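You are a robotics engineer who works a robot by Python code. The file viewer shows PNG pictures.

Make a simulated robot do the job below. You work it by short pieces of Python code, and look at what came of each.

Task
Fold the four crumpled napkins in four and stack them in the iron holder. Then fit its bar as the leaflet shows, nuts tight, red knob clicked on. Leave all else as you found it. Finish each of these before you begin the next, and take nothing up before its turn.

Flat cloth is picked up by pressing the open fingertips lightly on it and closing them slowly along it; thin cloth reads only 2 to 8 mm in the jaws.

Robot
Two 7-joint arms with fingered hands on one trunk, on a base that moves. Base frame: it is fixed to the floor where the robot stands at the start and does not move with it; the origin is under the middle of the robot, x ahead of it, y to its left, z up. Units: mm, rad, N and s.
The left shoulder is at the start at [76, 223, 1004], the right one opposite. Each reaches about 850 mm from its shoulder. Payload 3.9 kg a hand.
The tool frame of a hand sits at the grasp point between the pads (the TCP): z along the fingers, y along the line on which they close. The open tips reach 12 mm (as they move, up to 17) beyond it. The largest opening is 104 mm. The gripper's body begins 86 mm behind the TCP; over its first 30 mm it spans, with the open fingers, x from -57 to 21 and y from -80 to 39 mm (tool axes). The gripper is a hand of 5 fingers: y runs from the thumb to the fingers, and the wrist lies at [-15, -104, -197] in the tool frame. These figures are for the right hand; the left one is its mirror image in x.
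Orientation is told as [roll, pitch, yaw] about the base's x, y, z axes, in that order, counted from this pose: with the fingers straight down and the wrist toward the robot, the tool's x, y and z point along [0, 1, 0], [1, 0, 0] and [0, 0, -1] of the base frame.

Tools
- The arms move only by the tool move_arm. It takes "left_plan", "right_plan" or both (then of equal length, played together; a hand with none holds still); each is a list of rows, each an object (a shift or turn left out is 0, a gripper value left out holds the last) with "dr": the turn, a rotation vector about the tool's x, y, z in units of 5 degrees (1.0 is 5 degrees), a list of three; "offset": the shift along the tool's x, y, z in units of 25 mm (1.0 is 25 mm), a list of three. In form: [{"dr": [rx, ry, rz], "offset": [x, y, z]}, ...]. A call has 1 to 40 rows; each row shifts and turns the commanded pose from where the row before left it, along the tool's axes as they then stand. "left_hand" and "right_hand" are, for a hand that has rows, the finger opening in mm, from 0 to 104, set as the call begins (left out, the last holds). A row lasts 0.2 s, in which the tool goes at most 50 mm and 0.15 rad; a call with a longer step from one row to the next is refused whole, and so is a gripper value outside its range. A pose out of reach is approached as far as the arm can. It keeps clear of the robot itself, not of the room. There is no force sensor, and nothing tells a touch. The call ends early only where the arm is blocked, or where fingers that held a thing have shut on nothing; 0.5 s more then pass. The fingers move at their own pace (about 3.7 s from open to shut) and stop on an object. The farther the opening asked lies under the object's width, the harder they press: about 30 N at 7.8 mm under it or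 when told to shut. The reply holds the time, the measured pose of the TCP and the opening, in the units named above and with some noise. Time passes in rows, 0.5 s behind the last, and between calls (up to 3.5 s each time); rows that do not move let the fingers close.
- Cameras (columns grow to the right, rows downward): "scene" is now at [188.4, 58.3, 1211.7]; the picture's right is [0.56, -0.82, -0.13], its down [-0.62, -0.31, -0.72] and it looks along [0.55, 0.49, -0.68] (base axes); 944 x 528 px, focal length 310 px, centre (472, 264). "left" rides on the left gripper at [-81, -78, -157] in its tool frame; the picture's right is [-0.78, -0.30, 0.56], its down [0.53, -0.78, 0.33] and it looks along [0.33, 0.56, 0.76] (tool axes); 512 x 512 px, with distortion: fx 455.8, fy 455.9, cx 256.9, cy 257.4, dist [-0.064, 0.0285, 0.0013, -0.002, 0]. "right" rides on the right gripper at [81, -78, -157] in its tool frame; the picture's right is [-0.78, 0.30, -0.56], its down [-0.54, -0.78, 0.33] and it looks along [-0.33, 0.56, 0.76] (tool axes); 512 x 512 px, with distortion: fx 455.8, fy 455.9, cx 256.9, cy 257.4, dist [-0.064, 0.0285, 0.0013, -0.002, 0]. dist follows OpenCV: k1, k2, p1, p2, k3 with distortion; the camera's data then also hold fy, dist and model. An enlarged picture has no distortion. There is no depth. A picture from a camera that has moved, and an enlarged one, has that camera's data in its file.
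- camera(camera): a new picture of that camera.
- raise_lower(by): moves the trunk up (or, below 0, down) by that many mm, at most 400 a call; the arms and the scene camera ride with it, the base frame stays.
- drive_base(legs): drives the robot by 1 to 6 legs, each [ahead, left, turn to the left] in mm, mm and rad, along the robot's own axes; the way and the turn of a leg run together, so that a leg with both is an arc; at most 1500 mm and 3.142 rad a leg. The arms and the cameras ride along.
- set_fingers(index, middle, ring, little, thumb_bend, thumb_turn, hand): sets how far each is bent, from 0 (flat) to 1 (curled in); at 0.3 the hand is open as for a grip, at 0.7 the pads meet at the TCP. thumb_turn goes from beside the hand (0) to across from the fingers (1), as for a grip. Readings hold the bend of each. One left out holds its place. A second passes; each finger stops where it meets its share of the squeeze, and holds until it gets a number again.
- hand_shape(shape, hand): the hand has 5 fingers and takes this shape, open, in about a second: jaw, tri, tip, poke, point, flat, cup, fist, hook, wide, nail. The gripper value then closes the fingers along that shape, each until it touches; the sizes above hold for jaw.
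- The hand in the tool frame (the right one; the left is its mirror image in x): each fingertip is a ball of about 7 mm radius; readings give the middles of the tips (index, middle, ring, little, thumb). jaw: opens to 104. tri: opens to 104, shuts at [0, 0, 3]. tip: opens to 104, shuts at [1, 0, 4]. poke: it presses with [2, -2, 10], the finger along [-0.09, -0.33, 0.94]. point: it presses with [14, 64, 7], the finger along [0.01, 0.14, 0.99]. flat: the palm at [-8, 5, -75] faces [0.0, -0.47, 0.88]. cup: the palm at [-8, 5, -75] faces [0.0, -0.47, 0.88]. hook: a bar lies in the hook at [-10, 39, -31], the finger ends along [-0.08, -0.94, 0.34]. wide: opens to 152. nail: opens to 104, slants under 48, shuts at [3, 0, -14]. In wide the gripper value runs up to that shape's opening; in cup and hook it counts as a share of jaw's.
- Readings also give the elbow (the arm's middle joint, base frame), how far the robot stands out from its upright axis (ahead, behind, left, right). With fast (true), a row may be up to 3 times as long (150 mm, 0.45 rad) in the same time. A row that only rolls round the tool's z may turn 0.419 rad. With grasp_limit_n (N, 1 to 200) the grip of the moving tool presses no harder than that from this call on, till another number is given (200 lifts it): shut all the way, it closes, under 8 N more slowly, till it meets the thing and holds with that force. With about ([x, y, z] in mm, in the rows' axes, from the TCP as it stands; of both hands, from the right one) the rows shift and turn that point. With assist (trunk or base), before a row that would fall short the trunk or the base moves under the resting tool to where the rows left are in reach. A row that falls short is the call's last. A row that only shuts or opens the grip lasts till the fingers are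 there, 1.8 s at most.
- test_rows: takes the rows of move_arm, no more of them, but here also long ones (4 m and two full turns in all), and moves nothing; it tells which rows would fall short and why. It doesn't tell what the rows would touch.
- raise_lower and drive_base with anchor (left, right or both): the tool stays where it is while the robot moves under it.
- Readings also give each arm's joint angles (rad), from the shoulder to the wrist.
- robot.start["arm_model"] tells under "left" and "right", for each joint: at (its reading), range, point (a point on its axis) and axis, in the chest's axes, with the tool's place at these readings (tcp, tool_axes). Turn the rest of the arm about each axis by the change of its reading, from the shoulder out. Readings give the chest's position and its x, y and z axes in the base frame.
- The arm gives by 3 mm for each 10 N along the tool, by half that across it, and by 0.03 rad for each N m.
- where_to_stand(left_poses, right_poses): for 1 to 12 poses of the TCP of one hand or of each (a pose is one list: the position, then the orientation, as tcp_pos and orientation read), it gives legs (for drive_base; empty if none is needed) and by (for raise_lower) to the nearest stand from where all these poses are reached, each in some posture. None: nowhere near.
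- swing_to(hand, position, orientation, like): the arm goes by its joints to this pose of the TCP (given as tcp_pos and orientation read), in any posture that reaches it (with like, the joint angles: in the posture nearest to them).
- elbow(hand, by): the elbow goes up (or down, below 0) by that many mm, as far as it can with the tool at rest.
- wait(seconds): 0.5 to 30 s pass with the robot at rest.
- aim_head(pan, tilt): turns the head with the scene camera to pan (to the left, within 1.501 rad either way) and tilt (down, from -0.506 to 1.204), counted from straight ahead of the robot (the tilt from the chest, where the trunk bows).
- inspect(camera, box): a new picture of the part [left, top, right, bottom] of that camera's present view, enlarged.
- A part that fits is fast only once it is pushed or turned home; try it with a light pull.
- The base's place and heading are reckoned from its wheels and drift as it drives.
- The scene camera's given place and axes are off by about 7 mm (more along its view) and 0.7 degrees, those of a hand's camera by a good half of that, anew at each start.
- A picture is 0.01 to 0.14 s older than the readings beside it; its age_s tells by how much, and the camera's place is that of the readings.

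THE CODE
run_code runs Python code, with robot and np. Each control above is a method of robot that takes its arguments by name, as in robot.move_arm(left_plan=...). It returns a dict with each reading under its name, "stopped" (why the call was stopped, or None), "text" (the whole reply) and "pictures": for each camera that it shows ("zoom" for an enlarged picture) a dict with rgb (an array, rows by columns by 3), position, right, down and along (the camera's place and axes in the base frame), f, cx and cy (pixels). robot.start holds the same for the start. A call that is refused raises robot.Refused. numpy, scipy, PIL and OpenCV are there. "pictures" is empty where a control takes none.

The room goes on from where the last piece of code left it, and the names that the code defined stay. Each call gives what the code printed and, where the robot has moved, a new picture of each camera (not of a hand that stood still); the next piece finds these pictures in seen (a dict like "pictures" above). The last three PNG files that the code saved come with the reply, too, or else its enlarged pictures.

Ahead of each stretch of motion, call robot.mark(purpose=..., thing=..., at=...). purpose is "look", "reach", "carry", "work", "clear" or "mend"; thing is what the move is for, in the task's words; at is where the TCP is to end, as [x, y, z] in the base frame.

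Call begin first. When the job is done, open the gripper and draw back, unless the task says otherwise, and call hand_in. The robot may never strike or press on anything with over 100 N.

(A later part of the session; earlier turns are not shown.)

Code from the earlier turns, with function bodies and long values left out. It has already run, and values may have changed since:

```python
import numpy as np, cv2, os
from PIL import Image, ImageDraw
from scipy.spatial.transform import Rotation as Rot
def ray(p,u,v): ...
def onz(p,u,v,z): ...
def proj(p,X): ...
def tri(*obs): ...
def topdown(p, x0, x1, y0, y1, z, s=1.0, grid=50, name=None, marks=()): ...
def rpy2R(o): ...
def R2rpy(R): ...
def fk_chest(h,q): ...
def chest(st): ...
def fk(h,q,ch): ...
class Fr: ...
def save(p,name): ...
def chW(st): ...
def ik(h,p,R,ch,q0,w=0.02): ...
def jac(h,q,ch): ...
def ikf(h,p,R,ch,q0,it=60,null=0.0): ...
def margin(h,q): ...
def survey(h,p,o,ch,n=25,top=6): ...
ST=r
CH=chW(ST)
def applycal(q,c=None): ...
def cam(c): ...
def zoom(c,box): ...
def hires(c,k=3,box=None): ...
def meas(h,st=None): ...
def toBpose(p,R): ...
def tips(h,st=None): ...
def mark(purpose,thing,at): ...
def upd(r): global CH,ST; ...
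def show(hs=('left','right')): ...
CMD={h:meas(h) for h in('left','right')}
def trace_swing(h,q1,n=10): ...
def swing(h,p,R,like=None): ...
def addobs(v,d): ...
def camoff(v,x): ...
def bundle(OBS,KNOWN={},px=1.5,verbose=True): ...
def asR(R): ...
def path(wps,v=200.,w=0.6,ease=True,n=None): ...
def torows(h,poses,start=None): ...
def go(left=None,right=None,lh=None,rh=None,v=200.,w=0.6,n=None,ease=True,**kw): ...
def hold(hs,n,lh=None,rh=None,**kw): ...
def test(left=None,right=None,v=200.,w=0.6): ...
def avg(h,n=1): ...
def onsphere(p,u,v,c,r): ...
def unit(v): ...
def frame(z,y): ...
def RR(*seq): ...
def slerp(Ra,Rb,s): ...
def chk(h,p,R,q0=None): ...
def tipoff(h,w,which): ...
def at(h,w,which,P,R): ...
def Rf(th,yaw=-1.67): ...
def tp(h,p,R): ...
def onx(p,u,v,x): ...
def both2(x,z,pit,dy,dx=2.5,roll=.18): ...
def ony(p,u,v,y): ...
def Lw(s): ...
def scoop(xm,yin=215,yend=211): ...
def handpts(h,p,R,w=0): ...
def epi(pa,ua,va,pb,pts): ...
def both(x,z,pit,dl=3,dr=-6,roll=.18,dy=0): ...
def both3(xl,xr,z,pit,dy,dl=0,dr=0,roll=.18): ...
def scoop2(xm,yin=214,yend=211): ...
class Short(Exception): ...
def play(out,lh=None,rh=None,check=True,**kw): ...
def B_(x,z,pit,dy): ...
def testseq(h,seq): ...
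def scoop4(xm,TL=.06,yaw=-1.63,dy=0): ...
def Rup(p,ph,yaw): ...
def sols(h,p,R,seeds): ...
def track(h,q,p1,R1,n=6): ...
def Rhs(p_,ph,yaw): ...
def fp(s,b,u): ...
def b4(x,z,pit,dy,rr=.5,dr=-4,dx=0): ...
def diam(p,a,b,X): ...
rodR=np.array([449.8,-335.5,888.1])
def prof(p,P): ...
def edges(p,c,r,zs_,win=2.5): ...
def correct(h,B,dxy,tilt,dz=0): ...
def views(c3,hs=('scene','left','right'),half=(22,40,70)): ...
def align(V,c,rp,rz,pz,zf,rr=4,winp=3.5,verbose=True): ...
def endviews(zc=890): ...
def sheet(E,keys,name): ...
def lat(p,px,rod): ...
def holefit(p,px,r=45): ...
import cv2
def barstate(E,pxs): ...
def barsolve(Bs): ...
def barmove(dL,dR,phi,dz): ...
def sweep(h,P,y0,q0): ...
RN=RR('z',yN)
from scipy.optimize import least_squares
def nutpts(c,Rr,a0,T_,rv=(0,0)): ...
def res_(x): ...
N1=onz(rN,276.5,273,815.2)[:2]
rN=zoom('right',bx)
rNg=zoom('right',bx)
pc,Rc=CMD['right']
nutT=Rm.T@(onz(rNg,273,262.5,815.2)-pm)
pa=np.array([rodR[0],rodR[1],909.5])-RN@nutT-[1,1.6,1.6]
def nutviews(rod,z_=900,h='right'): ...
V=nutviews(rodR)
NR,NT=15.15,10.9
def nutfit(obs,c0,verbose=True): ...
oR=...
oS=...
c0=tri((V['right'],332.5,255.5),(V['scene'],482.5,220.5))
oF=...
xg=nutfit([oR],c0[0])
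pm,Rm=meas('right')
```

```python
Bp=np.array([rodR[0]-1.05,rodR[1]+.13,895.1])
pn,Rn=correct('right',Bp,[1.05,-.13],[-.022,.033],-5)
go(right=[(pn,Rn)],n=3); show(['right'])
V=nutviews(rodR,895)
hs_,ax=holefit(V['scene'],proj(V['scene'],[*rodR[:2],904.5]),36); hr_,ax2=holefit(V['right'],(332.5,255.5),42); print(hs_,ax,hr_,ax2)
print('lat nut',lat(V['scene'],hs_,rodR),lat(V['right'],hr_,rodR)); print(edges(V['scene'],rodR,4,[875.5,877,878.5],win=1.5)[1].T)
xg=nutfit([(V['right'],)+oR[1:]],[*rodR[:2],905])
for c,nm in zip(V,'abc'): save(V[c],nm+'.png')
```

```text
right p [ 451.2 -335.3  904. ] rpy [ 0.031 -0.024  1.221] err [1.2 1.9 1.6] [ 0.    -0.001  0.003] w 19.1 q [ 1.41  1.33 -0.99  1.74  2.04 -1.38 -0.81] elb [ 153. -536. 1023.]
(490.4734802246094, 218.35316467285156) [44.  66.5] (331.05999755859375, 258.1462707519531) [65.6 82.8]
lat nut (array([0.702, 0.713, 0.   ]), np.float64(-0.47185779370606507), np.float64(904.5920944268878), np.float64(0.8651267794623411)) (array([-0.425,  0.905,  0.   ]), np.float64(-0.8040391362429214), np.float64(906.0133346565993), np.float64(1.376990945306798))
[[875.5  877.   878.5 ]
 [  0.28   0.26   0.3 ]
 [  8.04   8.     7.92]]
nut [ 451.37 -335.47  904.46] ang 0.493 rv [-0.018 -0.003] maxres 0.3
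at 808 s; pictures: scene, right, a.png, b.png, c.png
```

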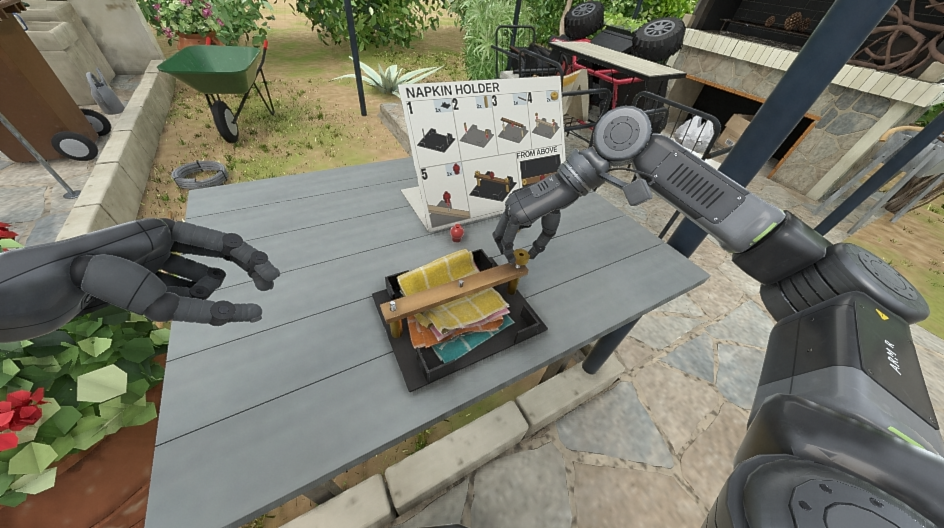

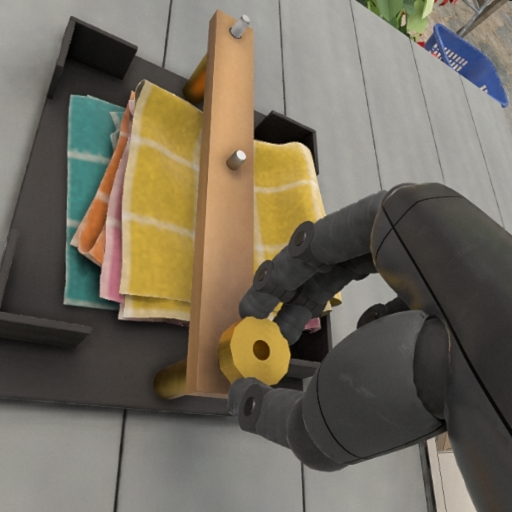

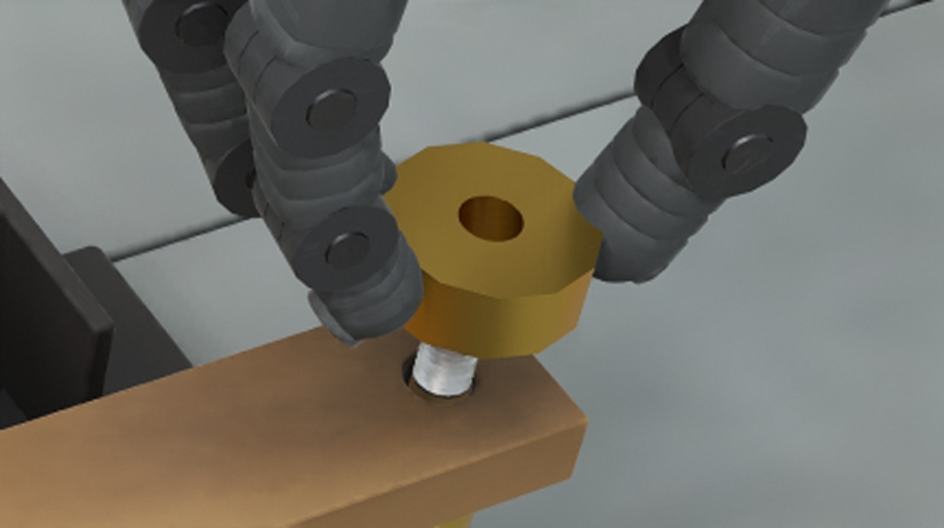

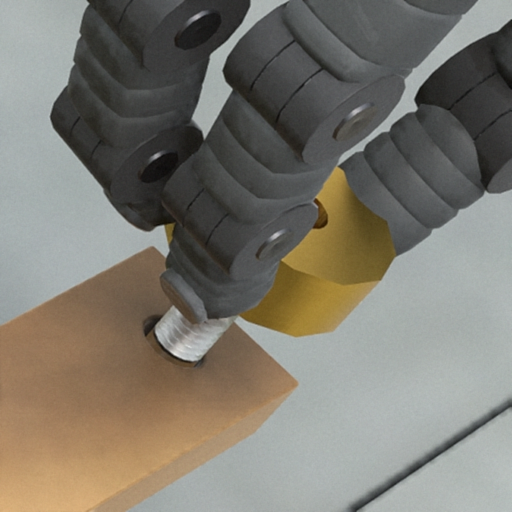

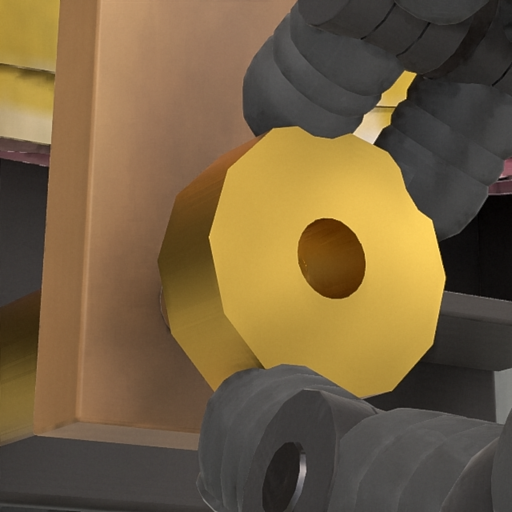

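```python
pc,Rc=CMD['right']
play({'right':[(pc+[.35,.65,-.8],Rc),(pc+[.35,.65,-2],Rc),(pc+[.35,.65,-3.5],Rc),(pc+[.35,.65,-5],Rc)]}); show(['right'])
V=nutviews(rodR,895)
hs_,ax=holefit(V['scene'],proj(V['scene'],[*rodR[:2],900]),36); hr_,ax2=holefit(V['right'],(332.5,255.5),42); print(hs_,ax,hr_,ax2)
print('lat nut',lat(V['scene'],hs_,rodR),lat(V['right'],hr_,rodR)); print(ST['right_fingertips'])
for c,nm in zip(V,'abc'): save(V[c],nm+'.png')
```

```text
right p [ 451.9 -334.7  899.1] rpy [ 0.031 -0.024  1.221] err [1.5 1.8 1.7] [ 0.    -0.001  0.003] w 18.7 q [ 1.4   1.33 -1.    1.74  2.03 -1.37 -0.81] elb [ 153. -536. 1022.]
(478.0507507324219, 242.83815002441406) [43.5 66.4] (330.6030578613281, 262.49151611328125) [65.5 82.8]
lat nut (array([0.701, 0.713, 0.   ]), np.float64(0.15581569617632854), np.float64(899.8908765307343), np.float64(0.8763454727365941)) (array([-0.423,  0.906,  0.   ]), np.float64(-0.9273286922581413), np.float64(901.6797279402165), np.float64(1.3793086595913084))
[[9.4, 15.5, 4.2], [-8.4, 15.1, 4.0], [-25.1, -4.9, -64.9], [-37.1, -4.8, -69.6], [-0.8, -19.7, 2.6]]
at 809 s; pictures: scene, right, a.png, b.png, c.png
```

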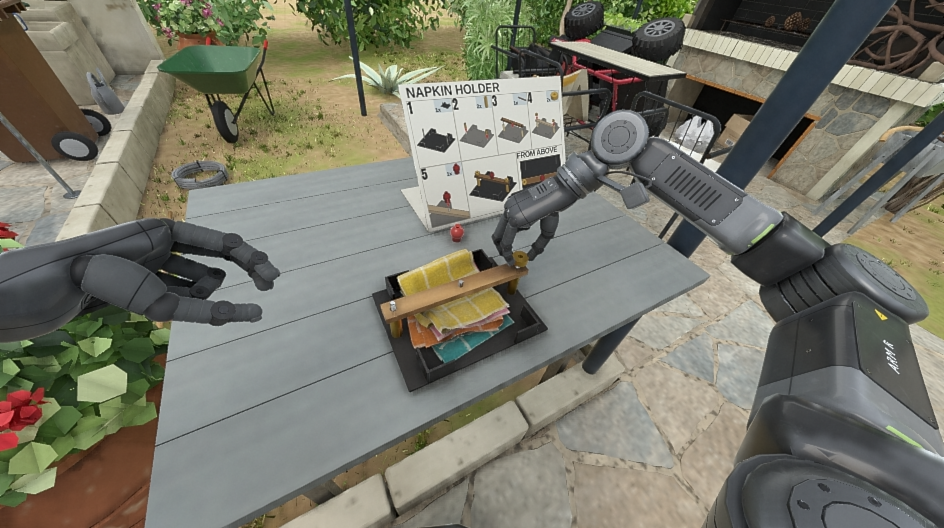

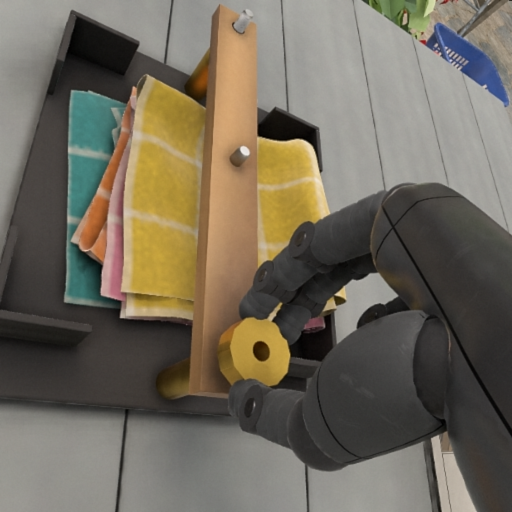

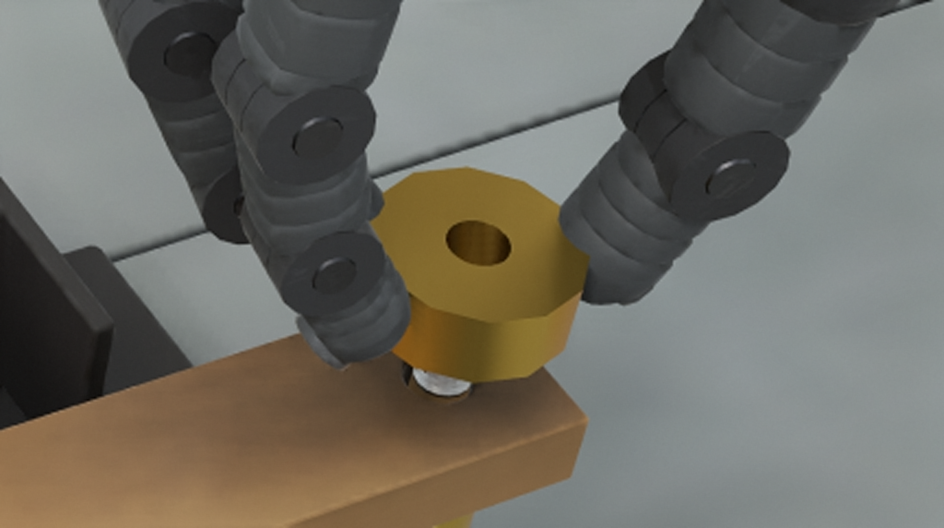

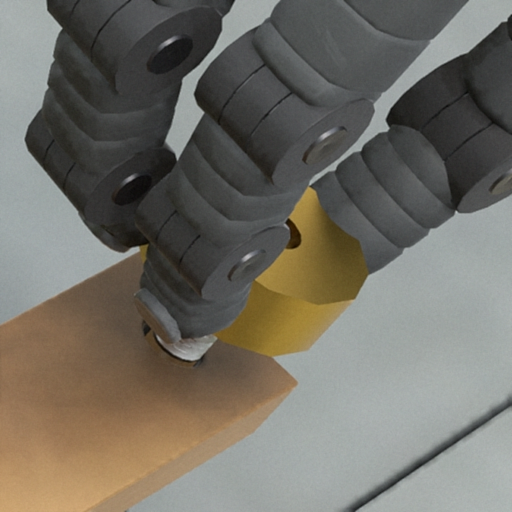

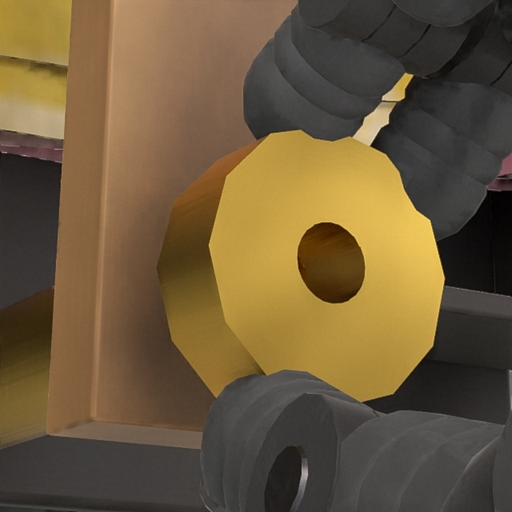

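```python
pc,Rc=CMD['right']
play({'right':[(pc+[-.2,.1,-1.2],Rc),(pc+[-.3,.2,-2.5],Rc)]}); show(['right'])
V=nutviews(rodR,895)
hs_,ax=holefit(V['scene'],proj(V['scene'],[*rodR[:2],898]),36); hr_,ax2=holefit(V['right'],(332.5,260),42); print(hs_,ax,hr_,ax2)
print('lat nut',lat(V['scene'],hs_,rodR),lat(V['right'],hr_,rodR)); print(ST['right_fingertips'])
for c,nm in zip(V,'abc'): save(V[c],nm+'.png')
```

```text
right p [ 451.1 -334.6  897.6] rpy [ 0.03  -0.024  1.221] err [1.  1.7 2.7] [-0.    -0.002  0.003] w 18.7 q [ 1.39  1.33 -1.    1.75  2.03 -1.37 -0.81] elb [ 152. -536. 1022.]
(474.5476379394531, 256.5635986328125) [43.6 66. ] (331.6910095214844, 257.64532470703125) [62.2 84.3]
lat nut (array([0.701, 0.713, 0.   ]), np.float64(0.17836550268849402), np.float64(897.4667016252299), np.float64(0.8824931124115839)) (array([-0.419,  0.908,  0.   ]), np.float64(-0.16846222393275587), np.float64(899.9285175272598), np.float64(1.3736313402317428))
[[9.4, 15.5, 4.2], [-8.4, 15.1, 4.0], [-25.1, -4.9, -64.9], [-37.1, -4.8, -69.6], [-0.6, -20.1, 3.3]]
at 809 s; pictures: scene, a.png, b.png, c.png
```

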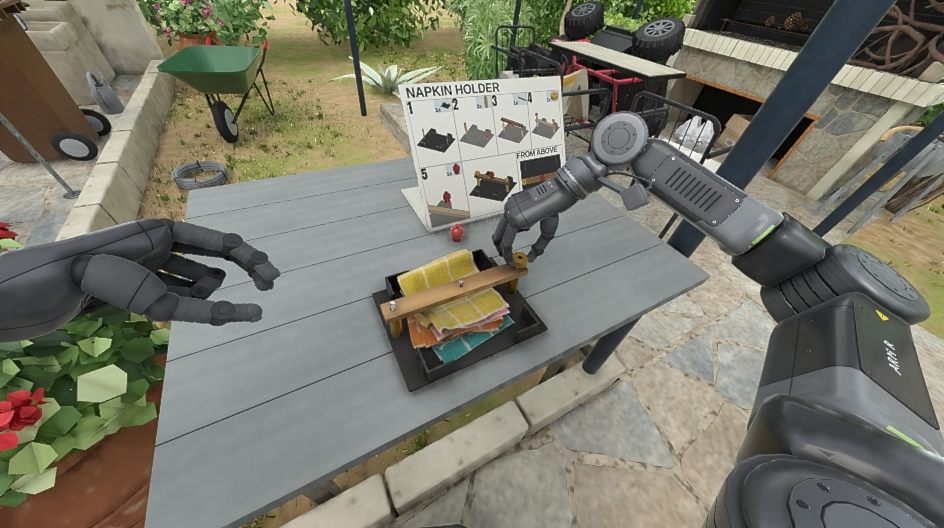

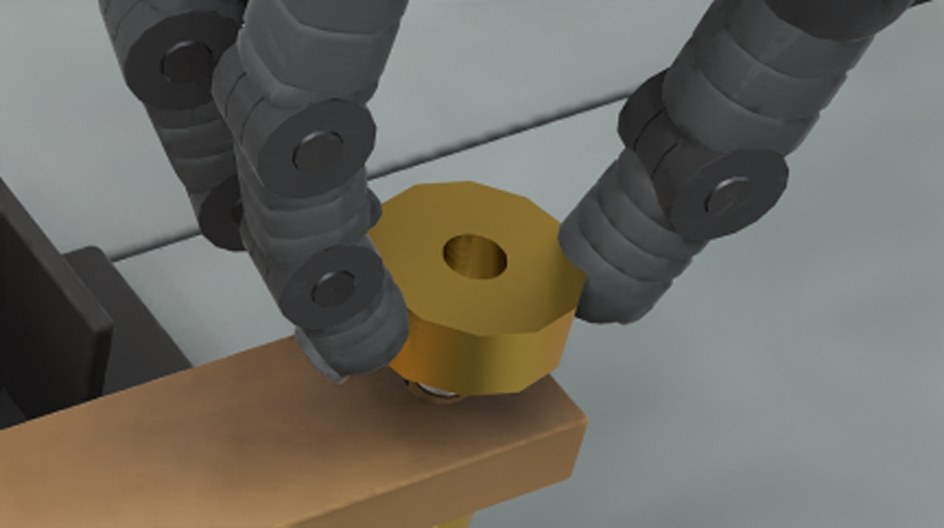

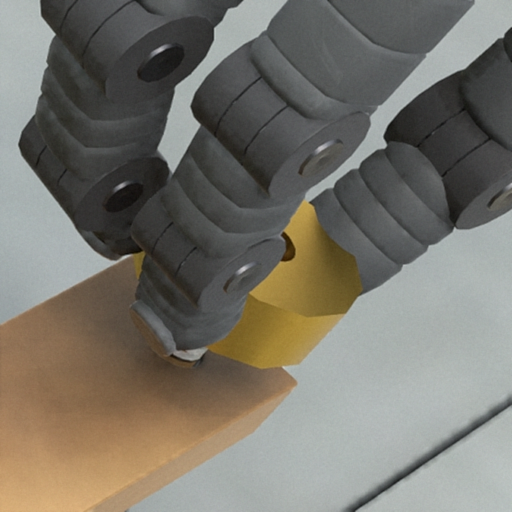

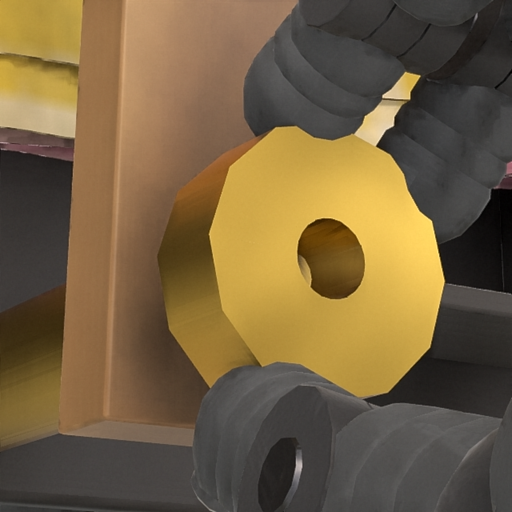

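```python
def nutz(rod,zg,h='right'):
    V=nutviews(rod,895,h)
    hs_,ax=holefit(V['scene'],proj(V['scene'],[*rod[:2],zg]),36); l=lat(V['scene'],hs_,rod); print('scene hole',np.round(hs_,1),ax,'lat %.2f z %.2f'%(l[1],l[2]))
    for c,nm in zip(V,'abc'): save(V[c],nm+'.png')
    return V
pc,Rc=CMD['right']
play({'right':[(pc+[0,0,-1.5],Rc),(pc+[0,0,-3],Rc)]}); show(['right'])
V=nutz(rodR,895); print(holefit(V['right'],(332.5,258),42))
```

```text
right p [ 451.  -334.4  893.4] rpy [ 0.031 -0.025  1.221] err [1.  2.  1.5] [ 0.001 -0.002  0.003] w 19.1 q [ 1.38  1.33 -1.    1.75  2.03 -1.36 -0.82] elb [ 152. -536. 1021.]
scene hole [468.1 272.7] [48.4 65.5] lat 0.32 z 894.36
((333.5555419921875, 259.8561706542969), array([63.7, 83. ]))
at 810 s; pictures: scene, right, a.png, b.png, c.png
```

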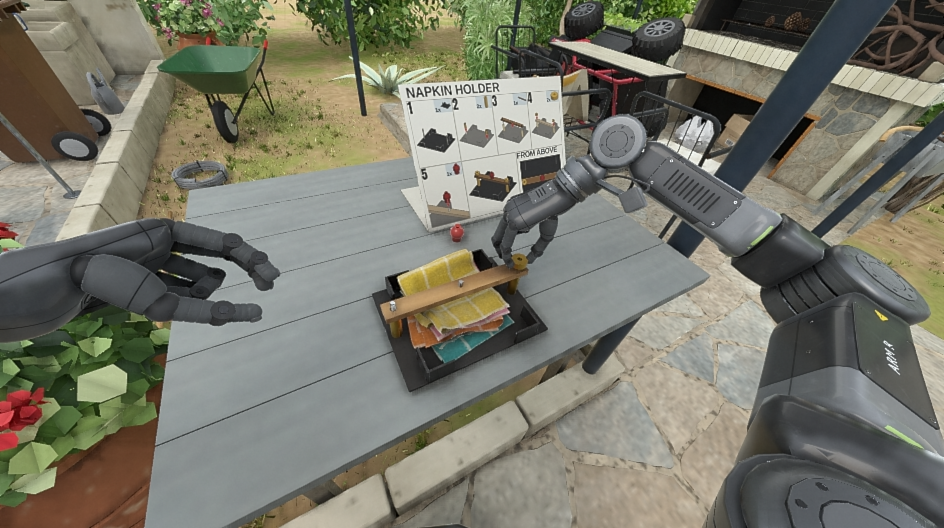

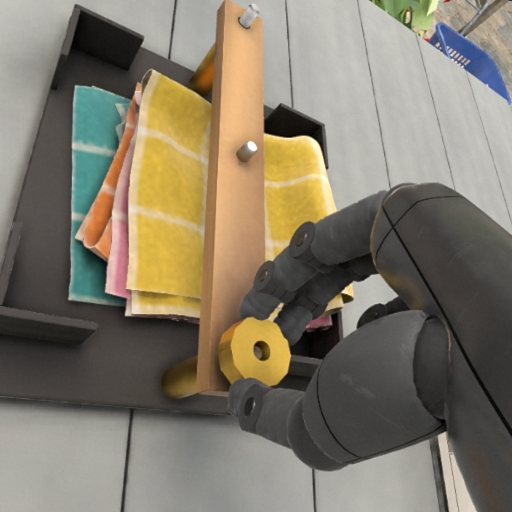

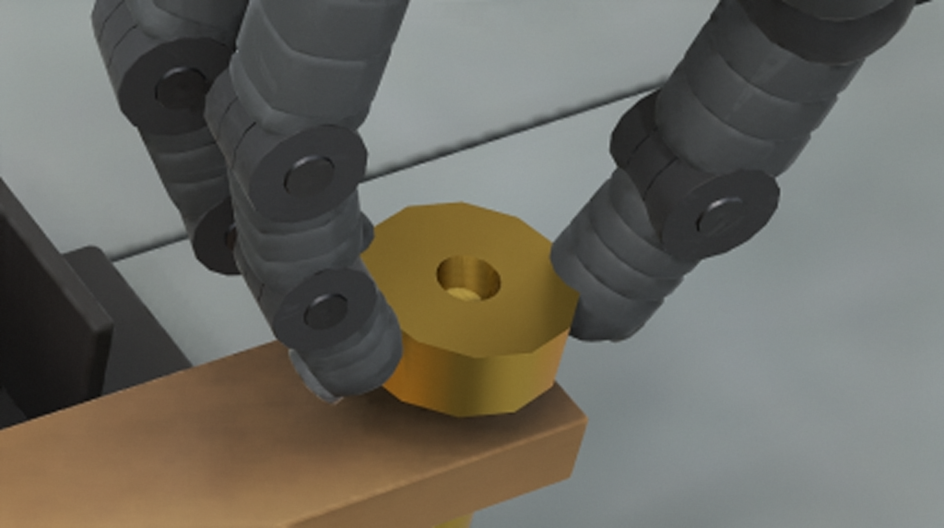

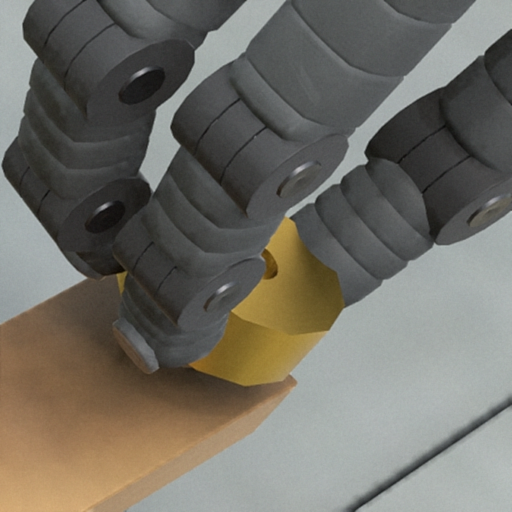

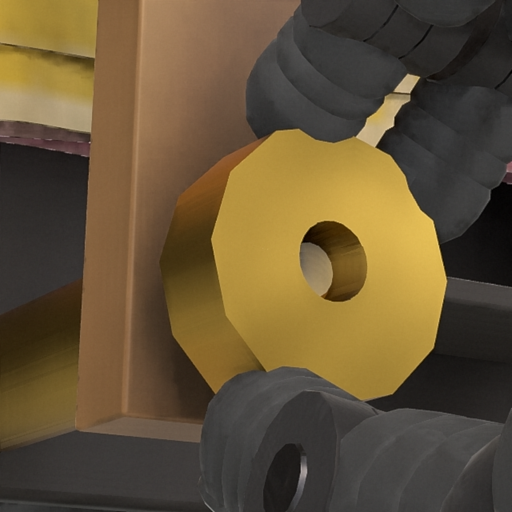

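```python
pc,Rc=CMD['right']
play({'right':[(pc+[0,0,-1.2],Rc),(pc+[0,0,-2.5],Rc)]}); show(['right']); print(ST['right_fingertips'])
V=nutz(rodR,891); print(holefit(V['right'],(332.5,258),42))
```

```text
right p [ 450.9 -334.3  893.2] rpy [ 0.03  -0.024  1.221] err [0.9 2.  3.8] [-0.    -0.002  0.003] w 19.1 q [ 1.38  1.33 -1.    1.75  2.03 -1.36 -0.82] elb [ 151. -537. 1021.]
[[9.4, 15.5, 4.2], [-8.4, 15.1, 4.0], [-25.1, -4.9, -64.9], [-37.1, -4.8, -69.6], [-1.1, -20.0, 3.5]]
scene hole [466.9 287.6] [61.5 72.3] lat -0.04 z 891.80
((334.831787109375, 259.87030029296875), array([63.9, 82.9]))
at 811 s; pictures: scene, a.png, b.png, c.png
```

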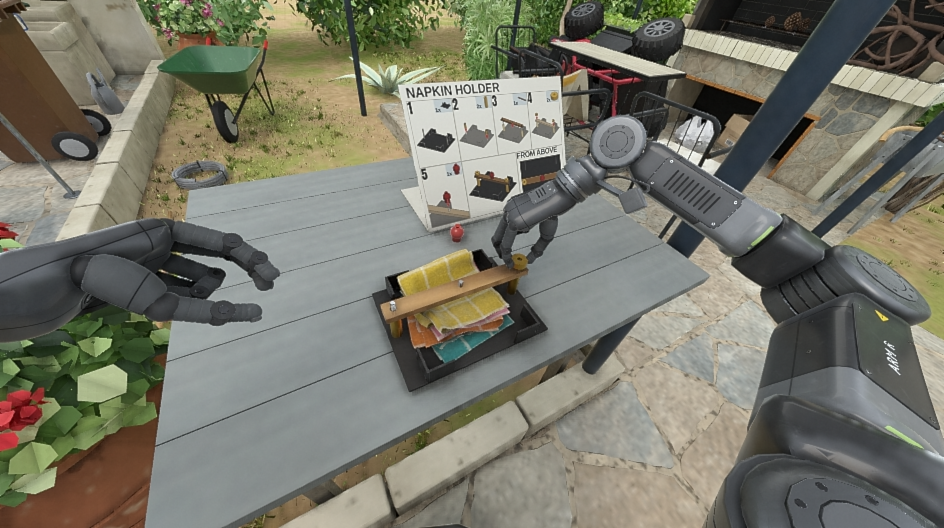

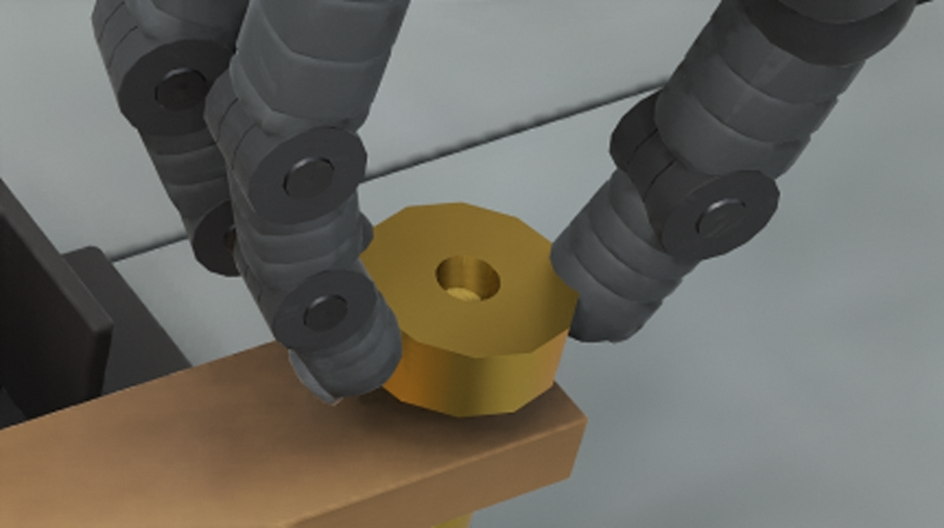

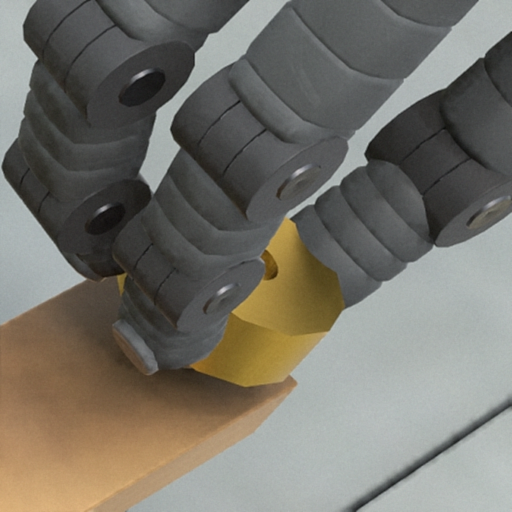

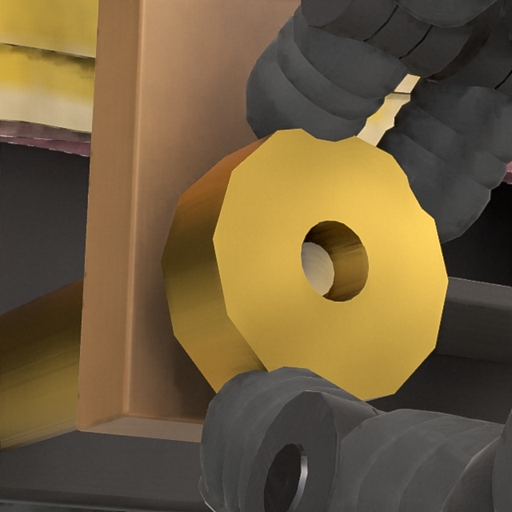

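```python
pc,Rc=CMD['right']; axR=pc+Rc@np.array([-.2,-.5,0]); print(axR)
def arc(h,c,ang,dz=0.,step=.14):
    pc,Rc=CMD[h]; N=int(np.ceil(abs(ang)/step))+1; wt=np.ones(N); wt[0]=wt[-1]=.5; s=np.cumsum(wt)/wt.sum(); out=[]
    for k in s:
        Q=Rot.from_euler('z',ang*k).as_matrix(); out.append((c+Q@(pc-c)+[0,0,dz*k],Q@Rc))
    return out
mark('work','nut',pc)
play({'right':arc('right',axR,-2.1,0.2)}); show(['right']); print(ST['right_fingertips'])
V=nutz(rodR,893); print(holefit(V['right'],(332.5,258),42))
```

```text
[ 450.064 -336.858  889.378]
right p [ 450.1 -336.4  892.7] rpy [ 0.033 -0.025 -0.878] err [-0.4  0.7  3.1] [-0.001 -0.002  0.004] w 18.0 q [ 1.44  1.14 -1.05  2.25  0.92 -1.99  1.72] elb [ 207. -513. 1008.]
[[10.3, 15.2, 3.9], [-8.4, 15.1, 4.0], [-25.1, -4.9, -64.9], [-37.1, -4.8, -69.6], [-1.7, -21.0, 2.9]]
scene hole [464.4 265.7] [51.8 77.4] lat 0.05 z 894.23
((333.4044494628906, 265.64349365234375), array([71.9, 84.8]))
at 814 s; pictures: scene, right, a.png, b.png, c.png
```

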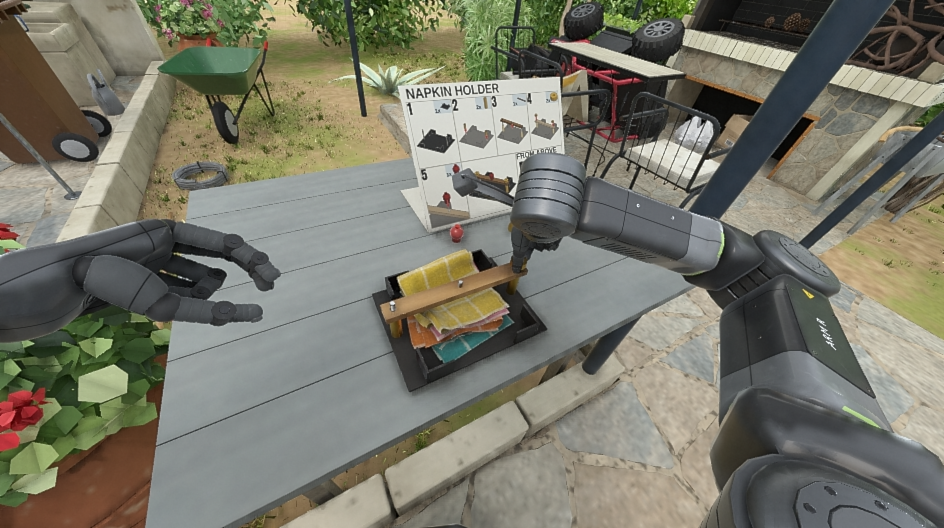

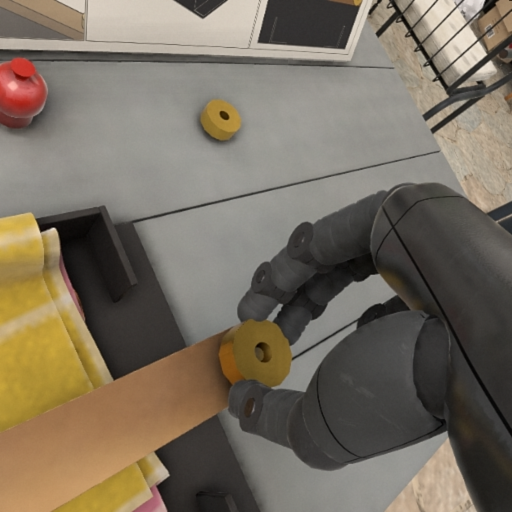

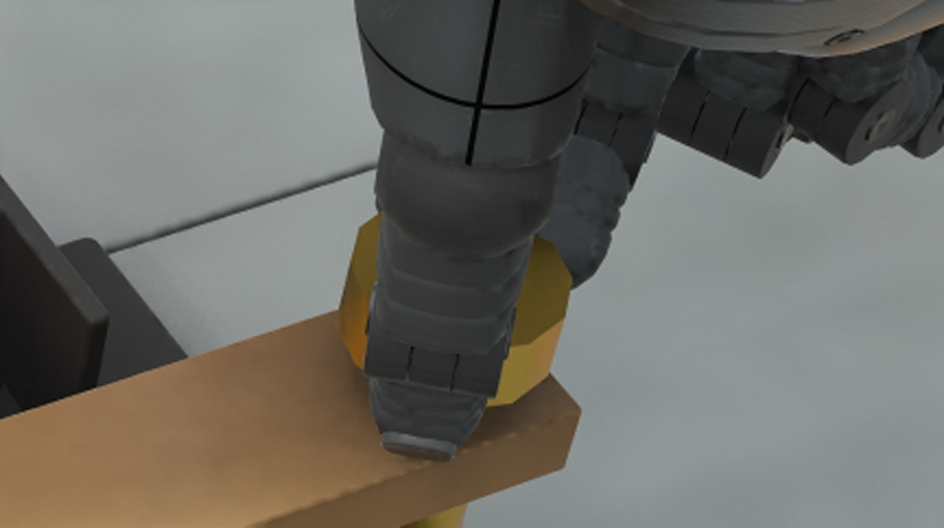

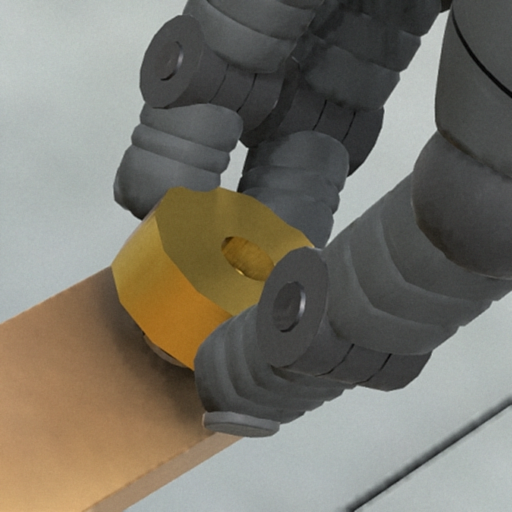

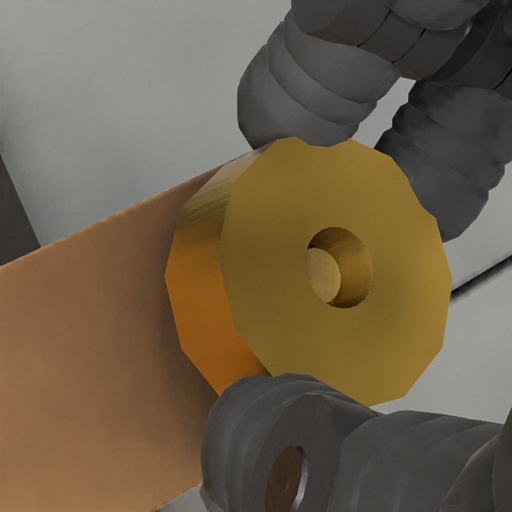

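```python
def rollrows(h,ang,step=.2):
    pc,Rc=CMD[h]; N=int(np.ceil(abs(ang)/step))+1; wt=np.ones(N); wt[0]=wt[-1]=.5; s=np.cumsum(wt)/wt.sum()
    return [(pc.copy(),Rot.from_euler('z',ang*k).as_matrix()@Rc) for k in s]
_torows=torows
def torows(h,poses,start=None):
    rows=_torows(h,poses,start)
    for r in rows:
        if np.abs(r['offset']).max()<1e-7 and np.abs(r['dr'][:2]).max()<1e-6: r['offset']=[0,0,0]; r['dr']=[0,0,r['dr'][2]]
    return rows
pc,Rc=CMD['right']; y0=R2rpy(Rc)[2]; pv=np.array([axR[0],axR[1],890.3])
seq=[(pv,RR('z',y0+.06))]; CMDs=CMD['right']; CMD['right']=seq[0]; 
for ytop in (2.25,2.1,1.95):
    rows=seq+rollrows('right',ytop-(y0+.06)); t_=robot.test_rows(right_plan=torows('right',rows,CMDs))['text']; print(ytop,t_[:300])
CMD['right']=CMDs
```

```text
2.25 every row is in reach
right fingertips at the last pose, as now bent (base frame): [[543.0, 462.0, 888.0], [555.0, 476.0, 888.0], [581.0, 475.0, 957.0], [589.0, 484.0, 962.0], [577.0, 447.0, 889.0]]
2.1 every row is in reach
right fingertips at the last pose, as now bent (base frame): [[544.0, 464.0, 888.0], [558.0, 477.0, 888.0], [583.0, 472.0, 957.0], [592.0, 480.0, 962.0], [575.0, 444.0, 889.0]]
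1.95 every row is in reach
right fingertips at the last pose, as now bent (base frame): [[544.0, 467.0, 888.0], [561.0, 477.0, 888.0], [585.0, 469.0, 957.0], [595.0, 475.0, 962.0], [573.0, 442.0, 889.0]]
at 814 s; pictures: scene
```

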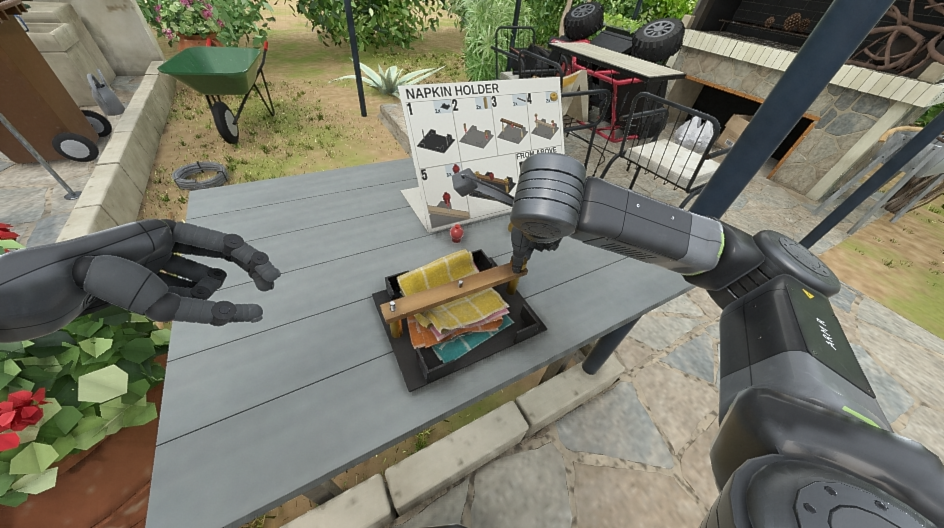

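```python
t0=ST['time_s']
hold(['right'],1,rh=37); print(ST['time_s']-t0,ST['right_width'])
CMDs=CMD['right']; CMD['right']=seq[0]; rows=seq+rollrows('right',2.24-(y0+.06)); CMD['right']=CMDs
play({'right':rows}); show(['right']); print(ST['time_s']-t0)
V=nutz(rodR,893)
```

```text
1.8999999999999773 35.3
right p [ 450.5 -335.5  891.6] rpy [-0.003 -0.005  2.242] err [0.5 1.4 1.3] [0.006 0.001 0.002] w 35.3 q [ 1.54  1.02 -1.11  1.42  2.09 -1.97 -1.66] elb [ 245. -492. 1014.]
6.600000000000023
scene hole [471.8 271.5] [62.9 72.1] lat -0.02 z 892.57
at 821 s; pictures: scene, right, a.png, b.png, c.png
```

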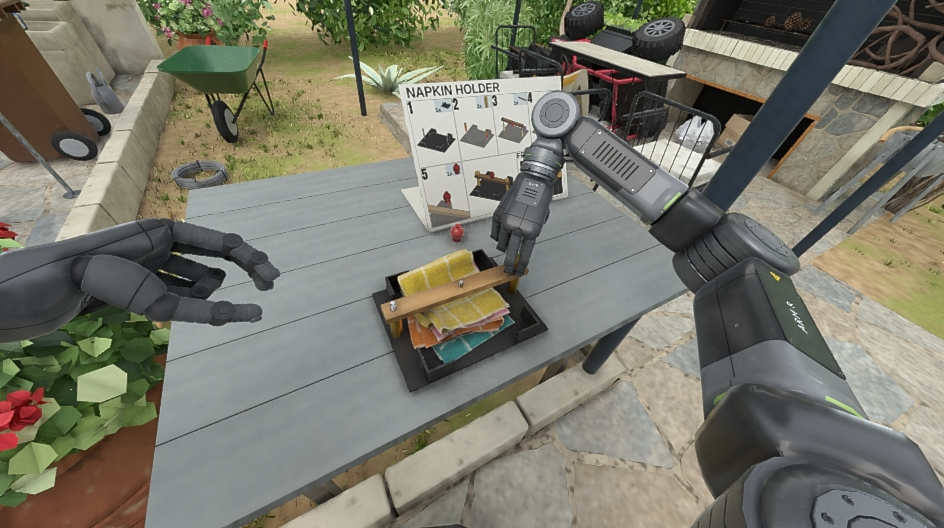

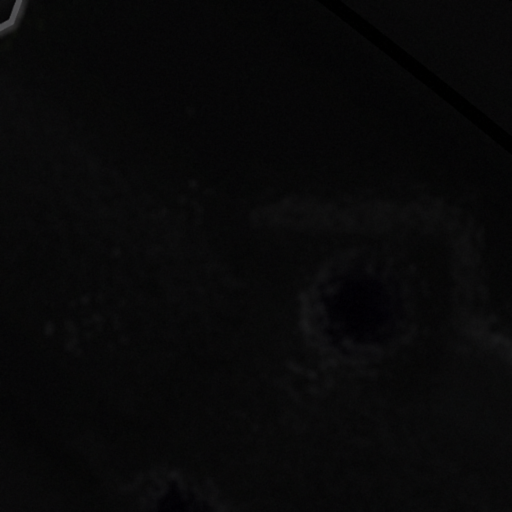

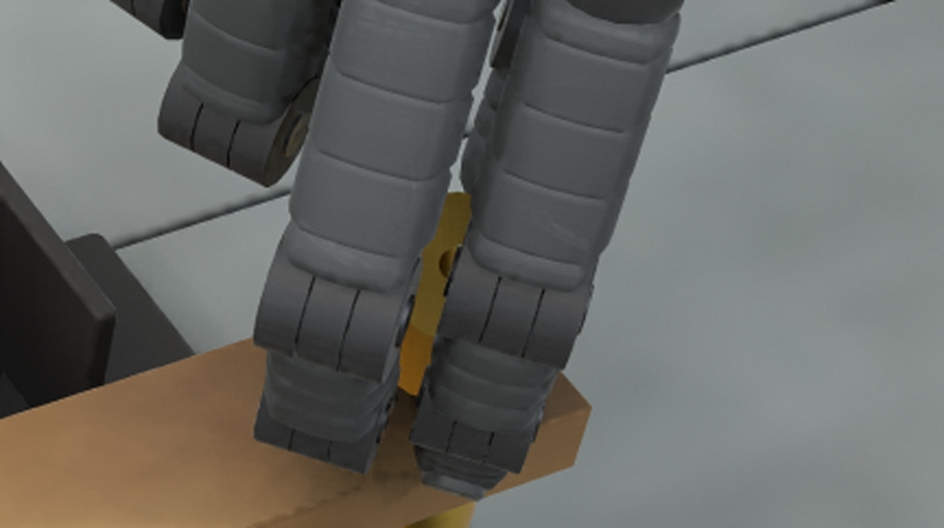

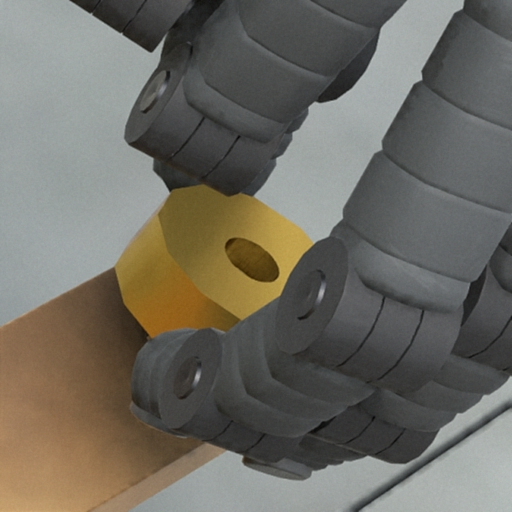

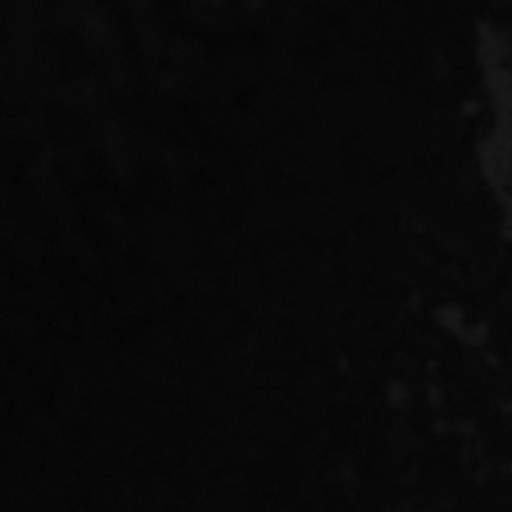

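```python
q=np.array(ST['right_joint angles'])
for yw in (2.24,2.0,1.8,1.7,1.5,1.3):
    q,e,er,pts=ikf('right',pv,RR('z',yw),CH,q,null=.0,it=60); c_=pv+RR('z',yw)@np.array([81,-78,-157.]); a_,b_=pts[3],pts[5]; d_=unit(b_-a_)
    print(yw,q.round(2),'cam to forearm axis',round(np.linalg.norm(np.cross(c_-a_,d_))))
t0=ST['time_s']
hold(['right'],1,rh=0,grasp_limit_n=15); print(ST['time_s']-t0,ST['right_width'],ST['right_fingertips'])
play({'right':rollrows('right',-3.04)}); show(['right']); print(ST['time_s']-t0,ST['right_fingertips'])
V=nutz(rodR,892)
```

```text
2.24 [ 1.54  1.02 -1.11  1.43  2.08 -1.96 -1.66] cam to forearm axis 18
2.0 [ 1.51  1.09 -1.09  1.48  2.1  -1.82 -1.48] cam to forearm axis 19
1.8 [ 1.49  1.16 -1.09  1.55  2.1  -1.7  -1.32] cam to forearm axis 36
1.7 [ 1.49  1.19 -1.08  1.58  2.1  -1.63 -1.24] cam to forearm axis 45
1.5 [ 1.47  1.26 -1.08  1.66  2.08 -1.5  -1.08] cam to forearm axis 64
1.3 [ 1.46  1.32 -1.09  1.75  2.03 -1.37 -0.89] cam to forearm axis 81
2.099999999999909 21.6 [[8.9, 19.0, 4.3], [-8.9, 18.0, 2.9], [-24.5, -6.7, -64.7], [-35.3, -7.5, -70.3], [-0.2, -18.1, 3.0]]
right p [ 449.1 -334.8  890.9] rpy [ 0.002  0.002 -0.798] err [-0.9  2.   0.6] [ 0.003 -0.     0.002] w 21.2 q [ 1.54  1.17 -1.16  2.24  0.98 -1.92  1.66] elb [ 203. -517. 1022.]
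6.099999999999909 [[8.5, 18.5, 4.2], [-8.7, 16.5, 2.8], [-25.1, -3.8, -66.4], [-37.1, -4.8, -71.4], [-1.0, -17.9, 2.9]]
scene hole [463.7 264.8] [58.6 75.9] lat 0.19 z 893.68
at 827 s; pictures: scene, right, a.png, b.png, c.png
```

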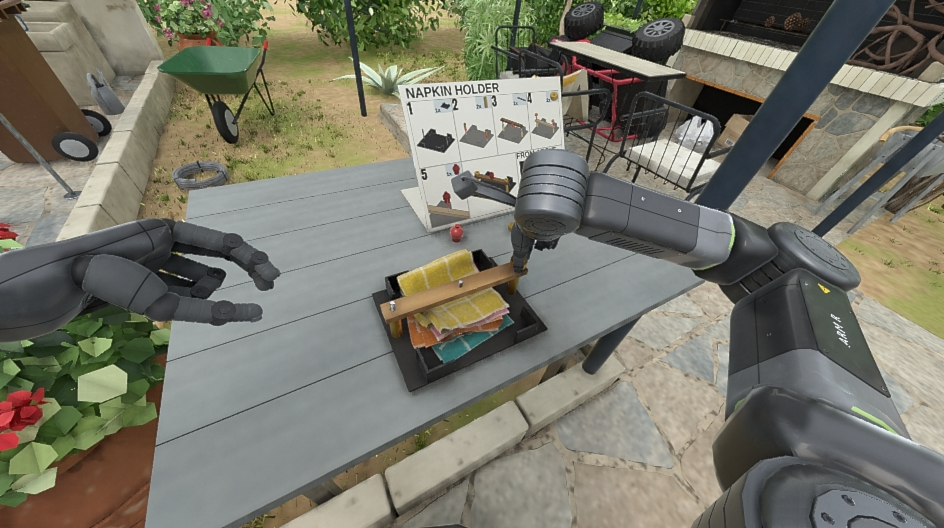

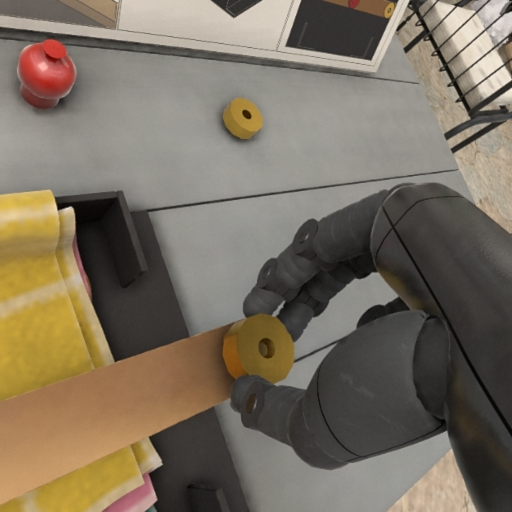

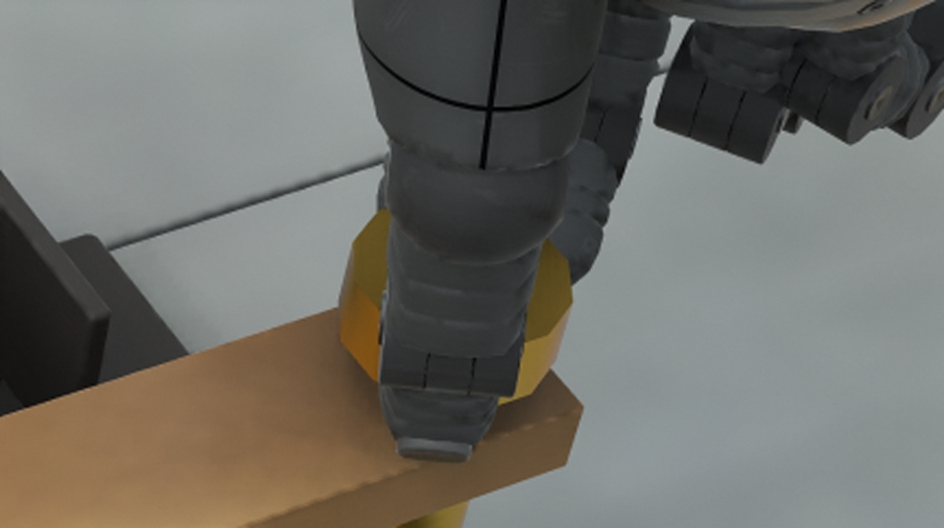

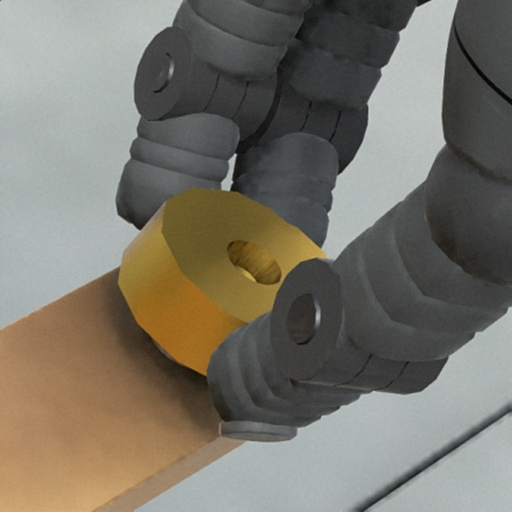

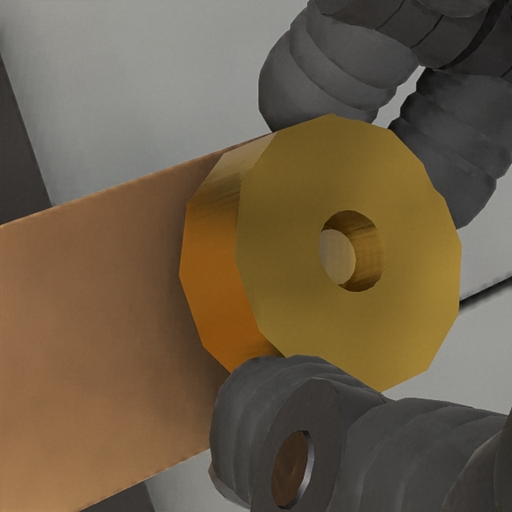

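```python
def stroke(h,ax,z_,ylo,yhi,force=15,openw=36,step=.22,ang=None):
    pc,Rc=CMD[h]; y0=R2rpy(Rc)[2]
    hold([h],1,**{h[0]+'h':openw})
    first=(np.array([ax[0],ax[1],z_]),RR('z',y0+.08)); CMDs=CMD[h]; CMD[h]=first; rows=[first]+rollrows(h,yhi-y0-.08,step); CMD[h]=CMDs
    play({h:rows})
    hold([h],1,grasp_limit_n=force,**{h[0]+'h':0}); w1=ST[h+'_width']
    za=zoom(h,[197,284,327,414] if h=='right' else [187,284,317,414])
    play({h:rollrows(h,(ylo-yhi) if ang is None else ang,step)})
    zb=zoom(h,[197,284,327,414] if h=='right' else [187,284,317,414])
    pm,Rm=meas(h); print('t %.0f w %.1f->%.1f'%(ST['time_s'],w1,ST[h+'_width']),'p',pm.round(1),'err',(pm-CMD[h][0]).round(1),Rot.from_matrix(Rm@CMD[h][1].T).as_rotvec().round(3),'q6',ST[h+'_joint angles'][5])
    return za,zb
def mont(Z,name):
    Image.fromarray(np.vstack([np.hstack([cv2.resize(z[i]['rgb'],(340,340),interpolation=cv2.INTER_AREA) for z in Z]) for i in (0,1)])).save(name)
axv=np.array([axR[0]+.3,axR[1]-.3]); ztop=892.4; Z=[]
for k in range(4):
    Z.append(stroke('right',axv,ztop-3.2,-.83,1.5)); ztop-=.46
mont(Z,'a.png'); E=endviews(880); save(E['sL'],'b.png'); sheet(E,['lL','lR'],'c.png')
```

```text
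t 837 w 19.8->20.2 p [ 448.8 -335.9  890.4] err [-1.5  1.3  1.2] [ 0.001 -0.006  0.006] q6 -1.934
t 846 w 20.9->18.0 p [ 449.6 -335.6  889.7] err [-0.8  1.5  1. ] [ 0.005 -0.005  0.001] q6 -1.932
t 855 w 20.2->19.1 p [ 449.6 -335.8  889.5] err [-0.7  1.3  1.2] [-0.001 -0.001 -0.003] q6 -1.932
t 864 w 24.5->21.2 p [ 449.5 -336.3  888.9] err [-0.9  0.9  1.1] [ 0.    -0.005 -0.005] q6 -1.932
at 864 s; pictures: scene, a.png, b.png, c.png
```

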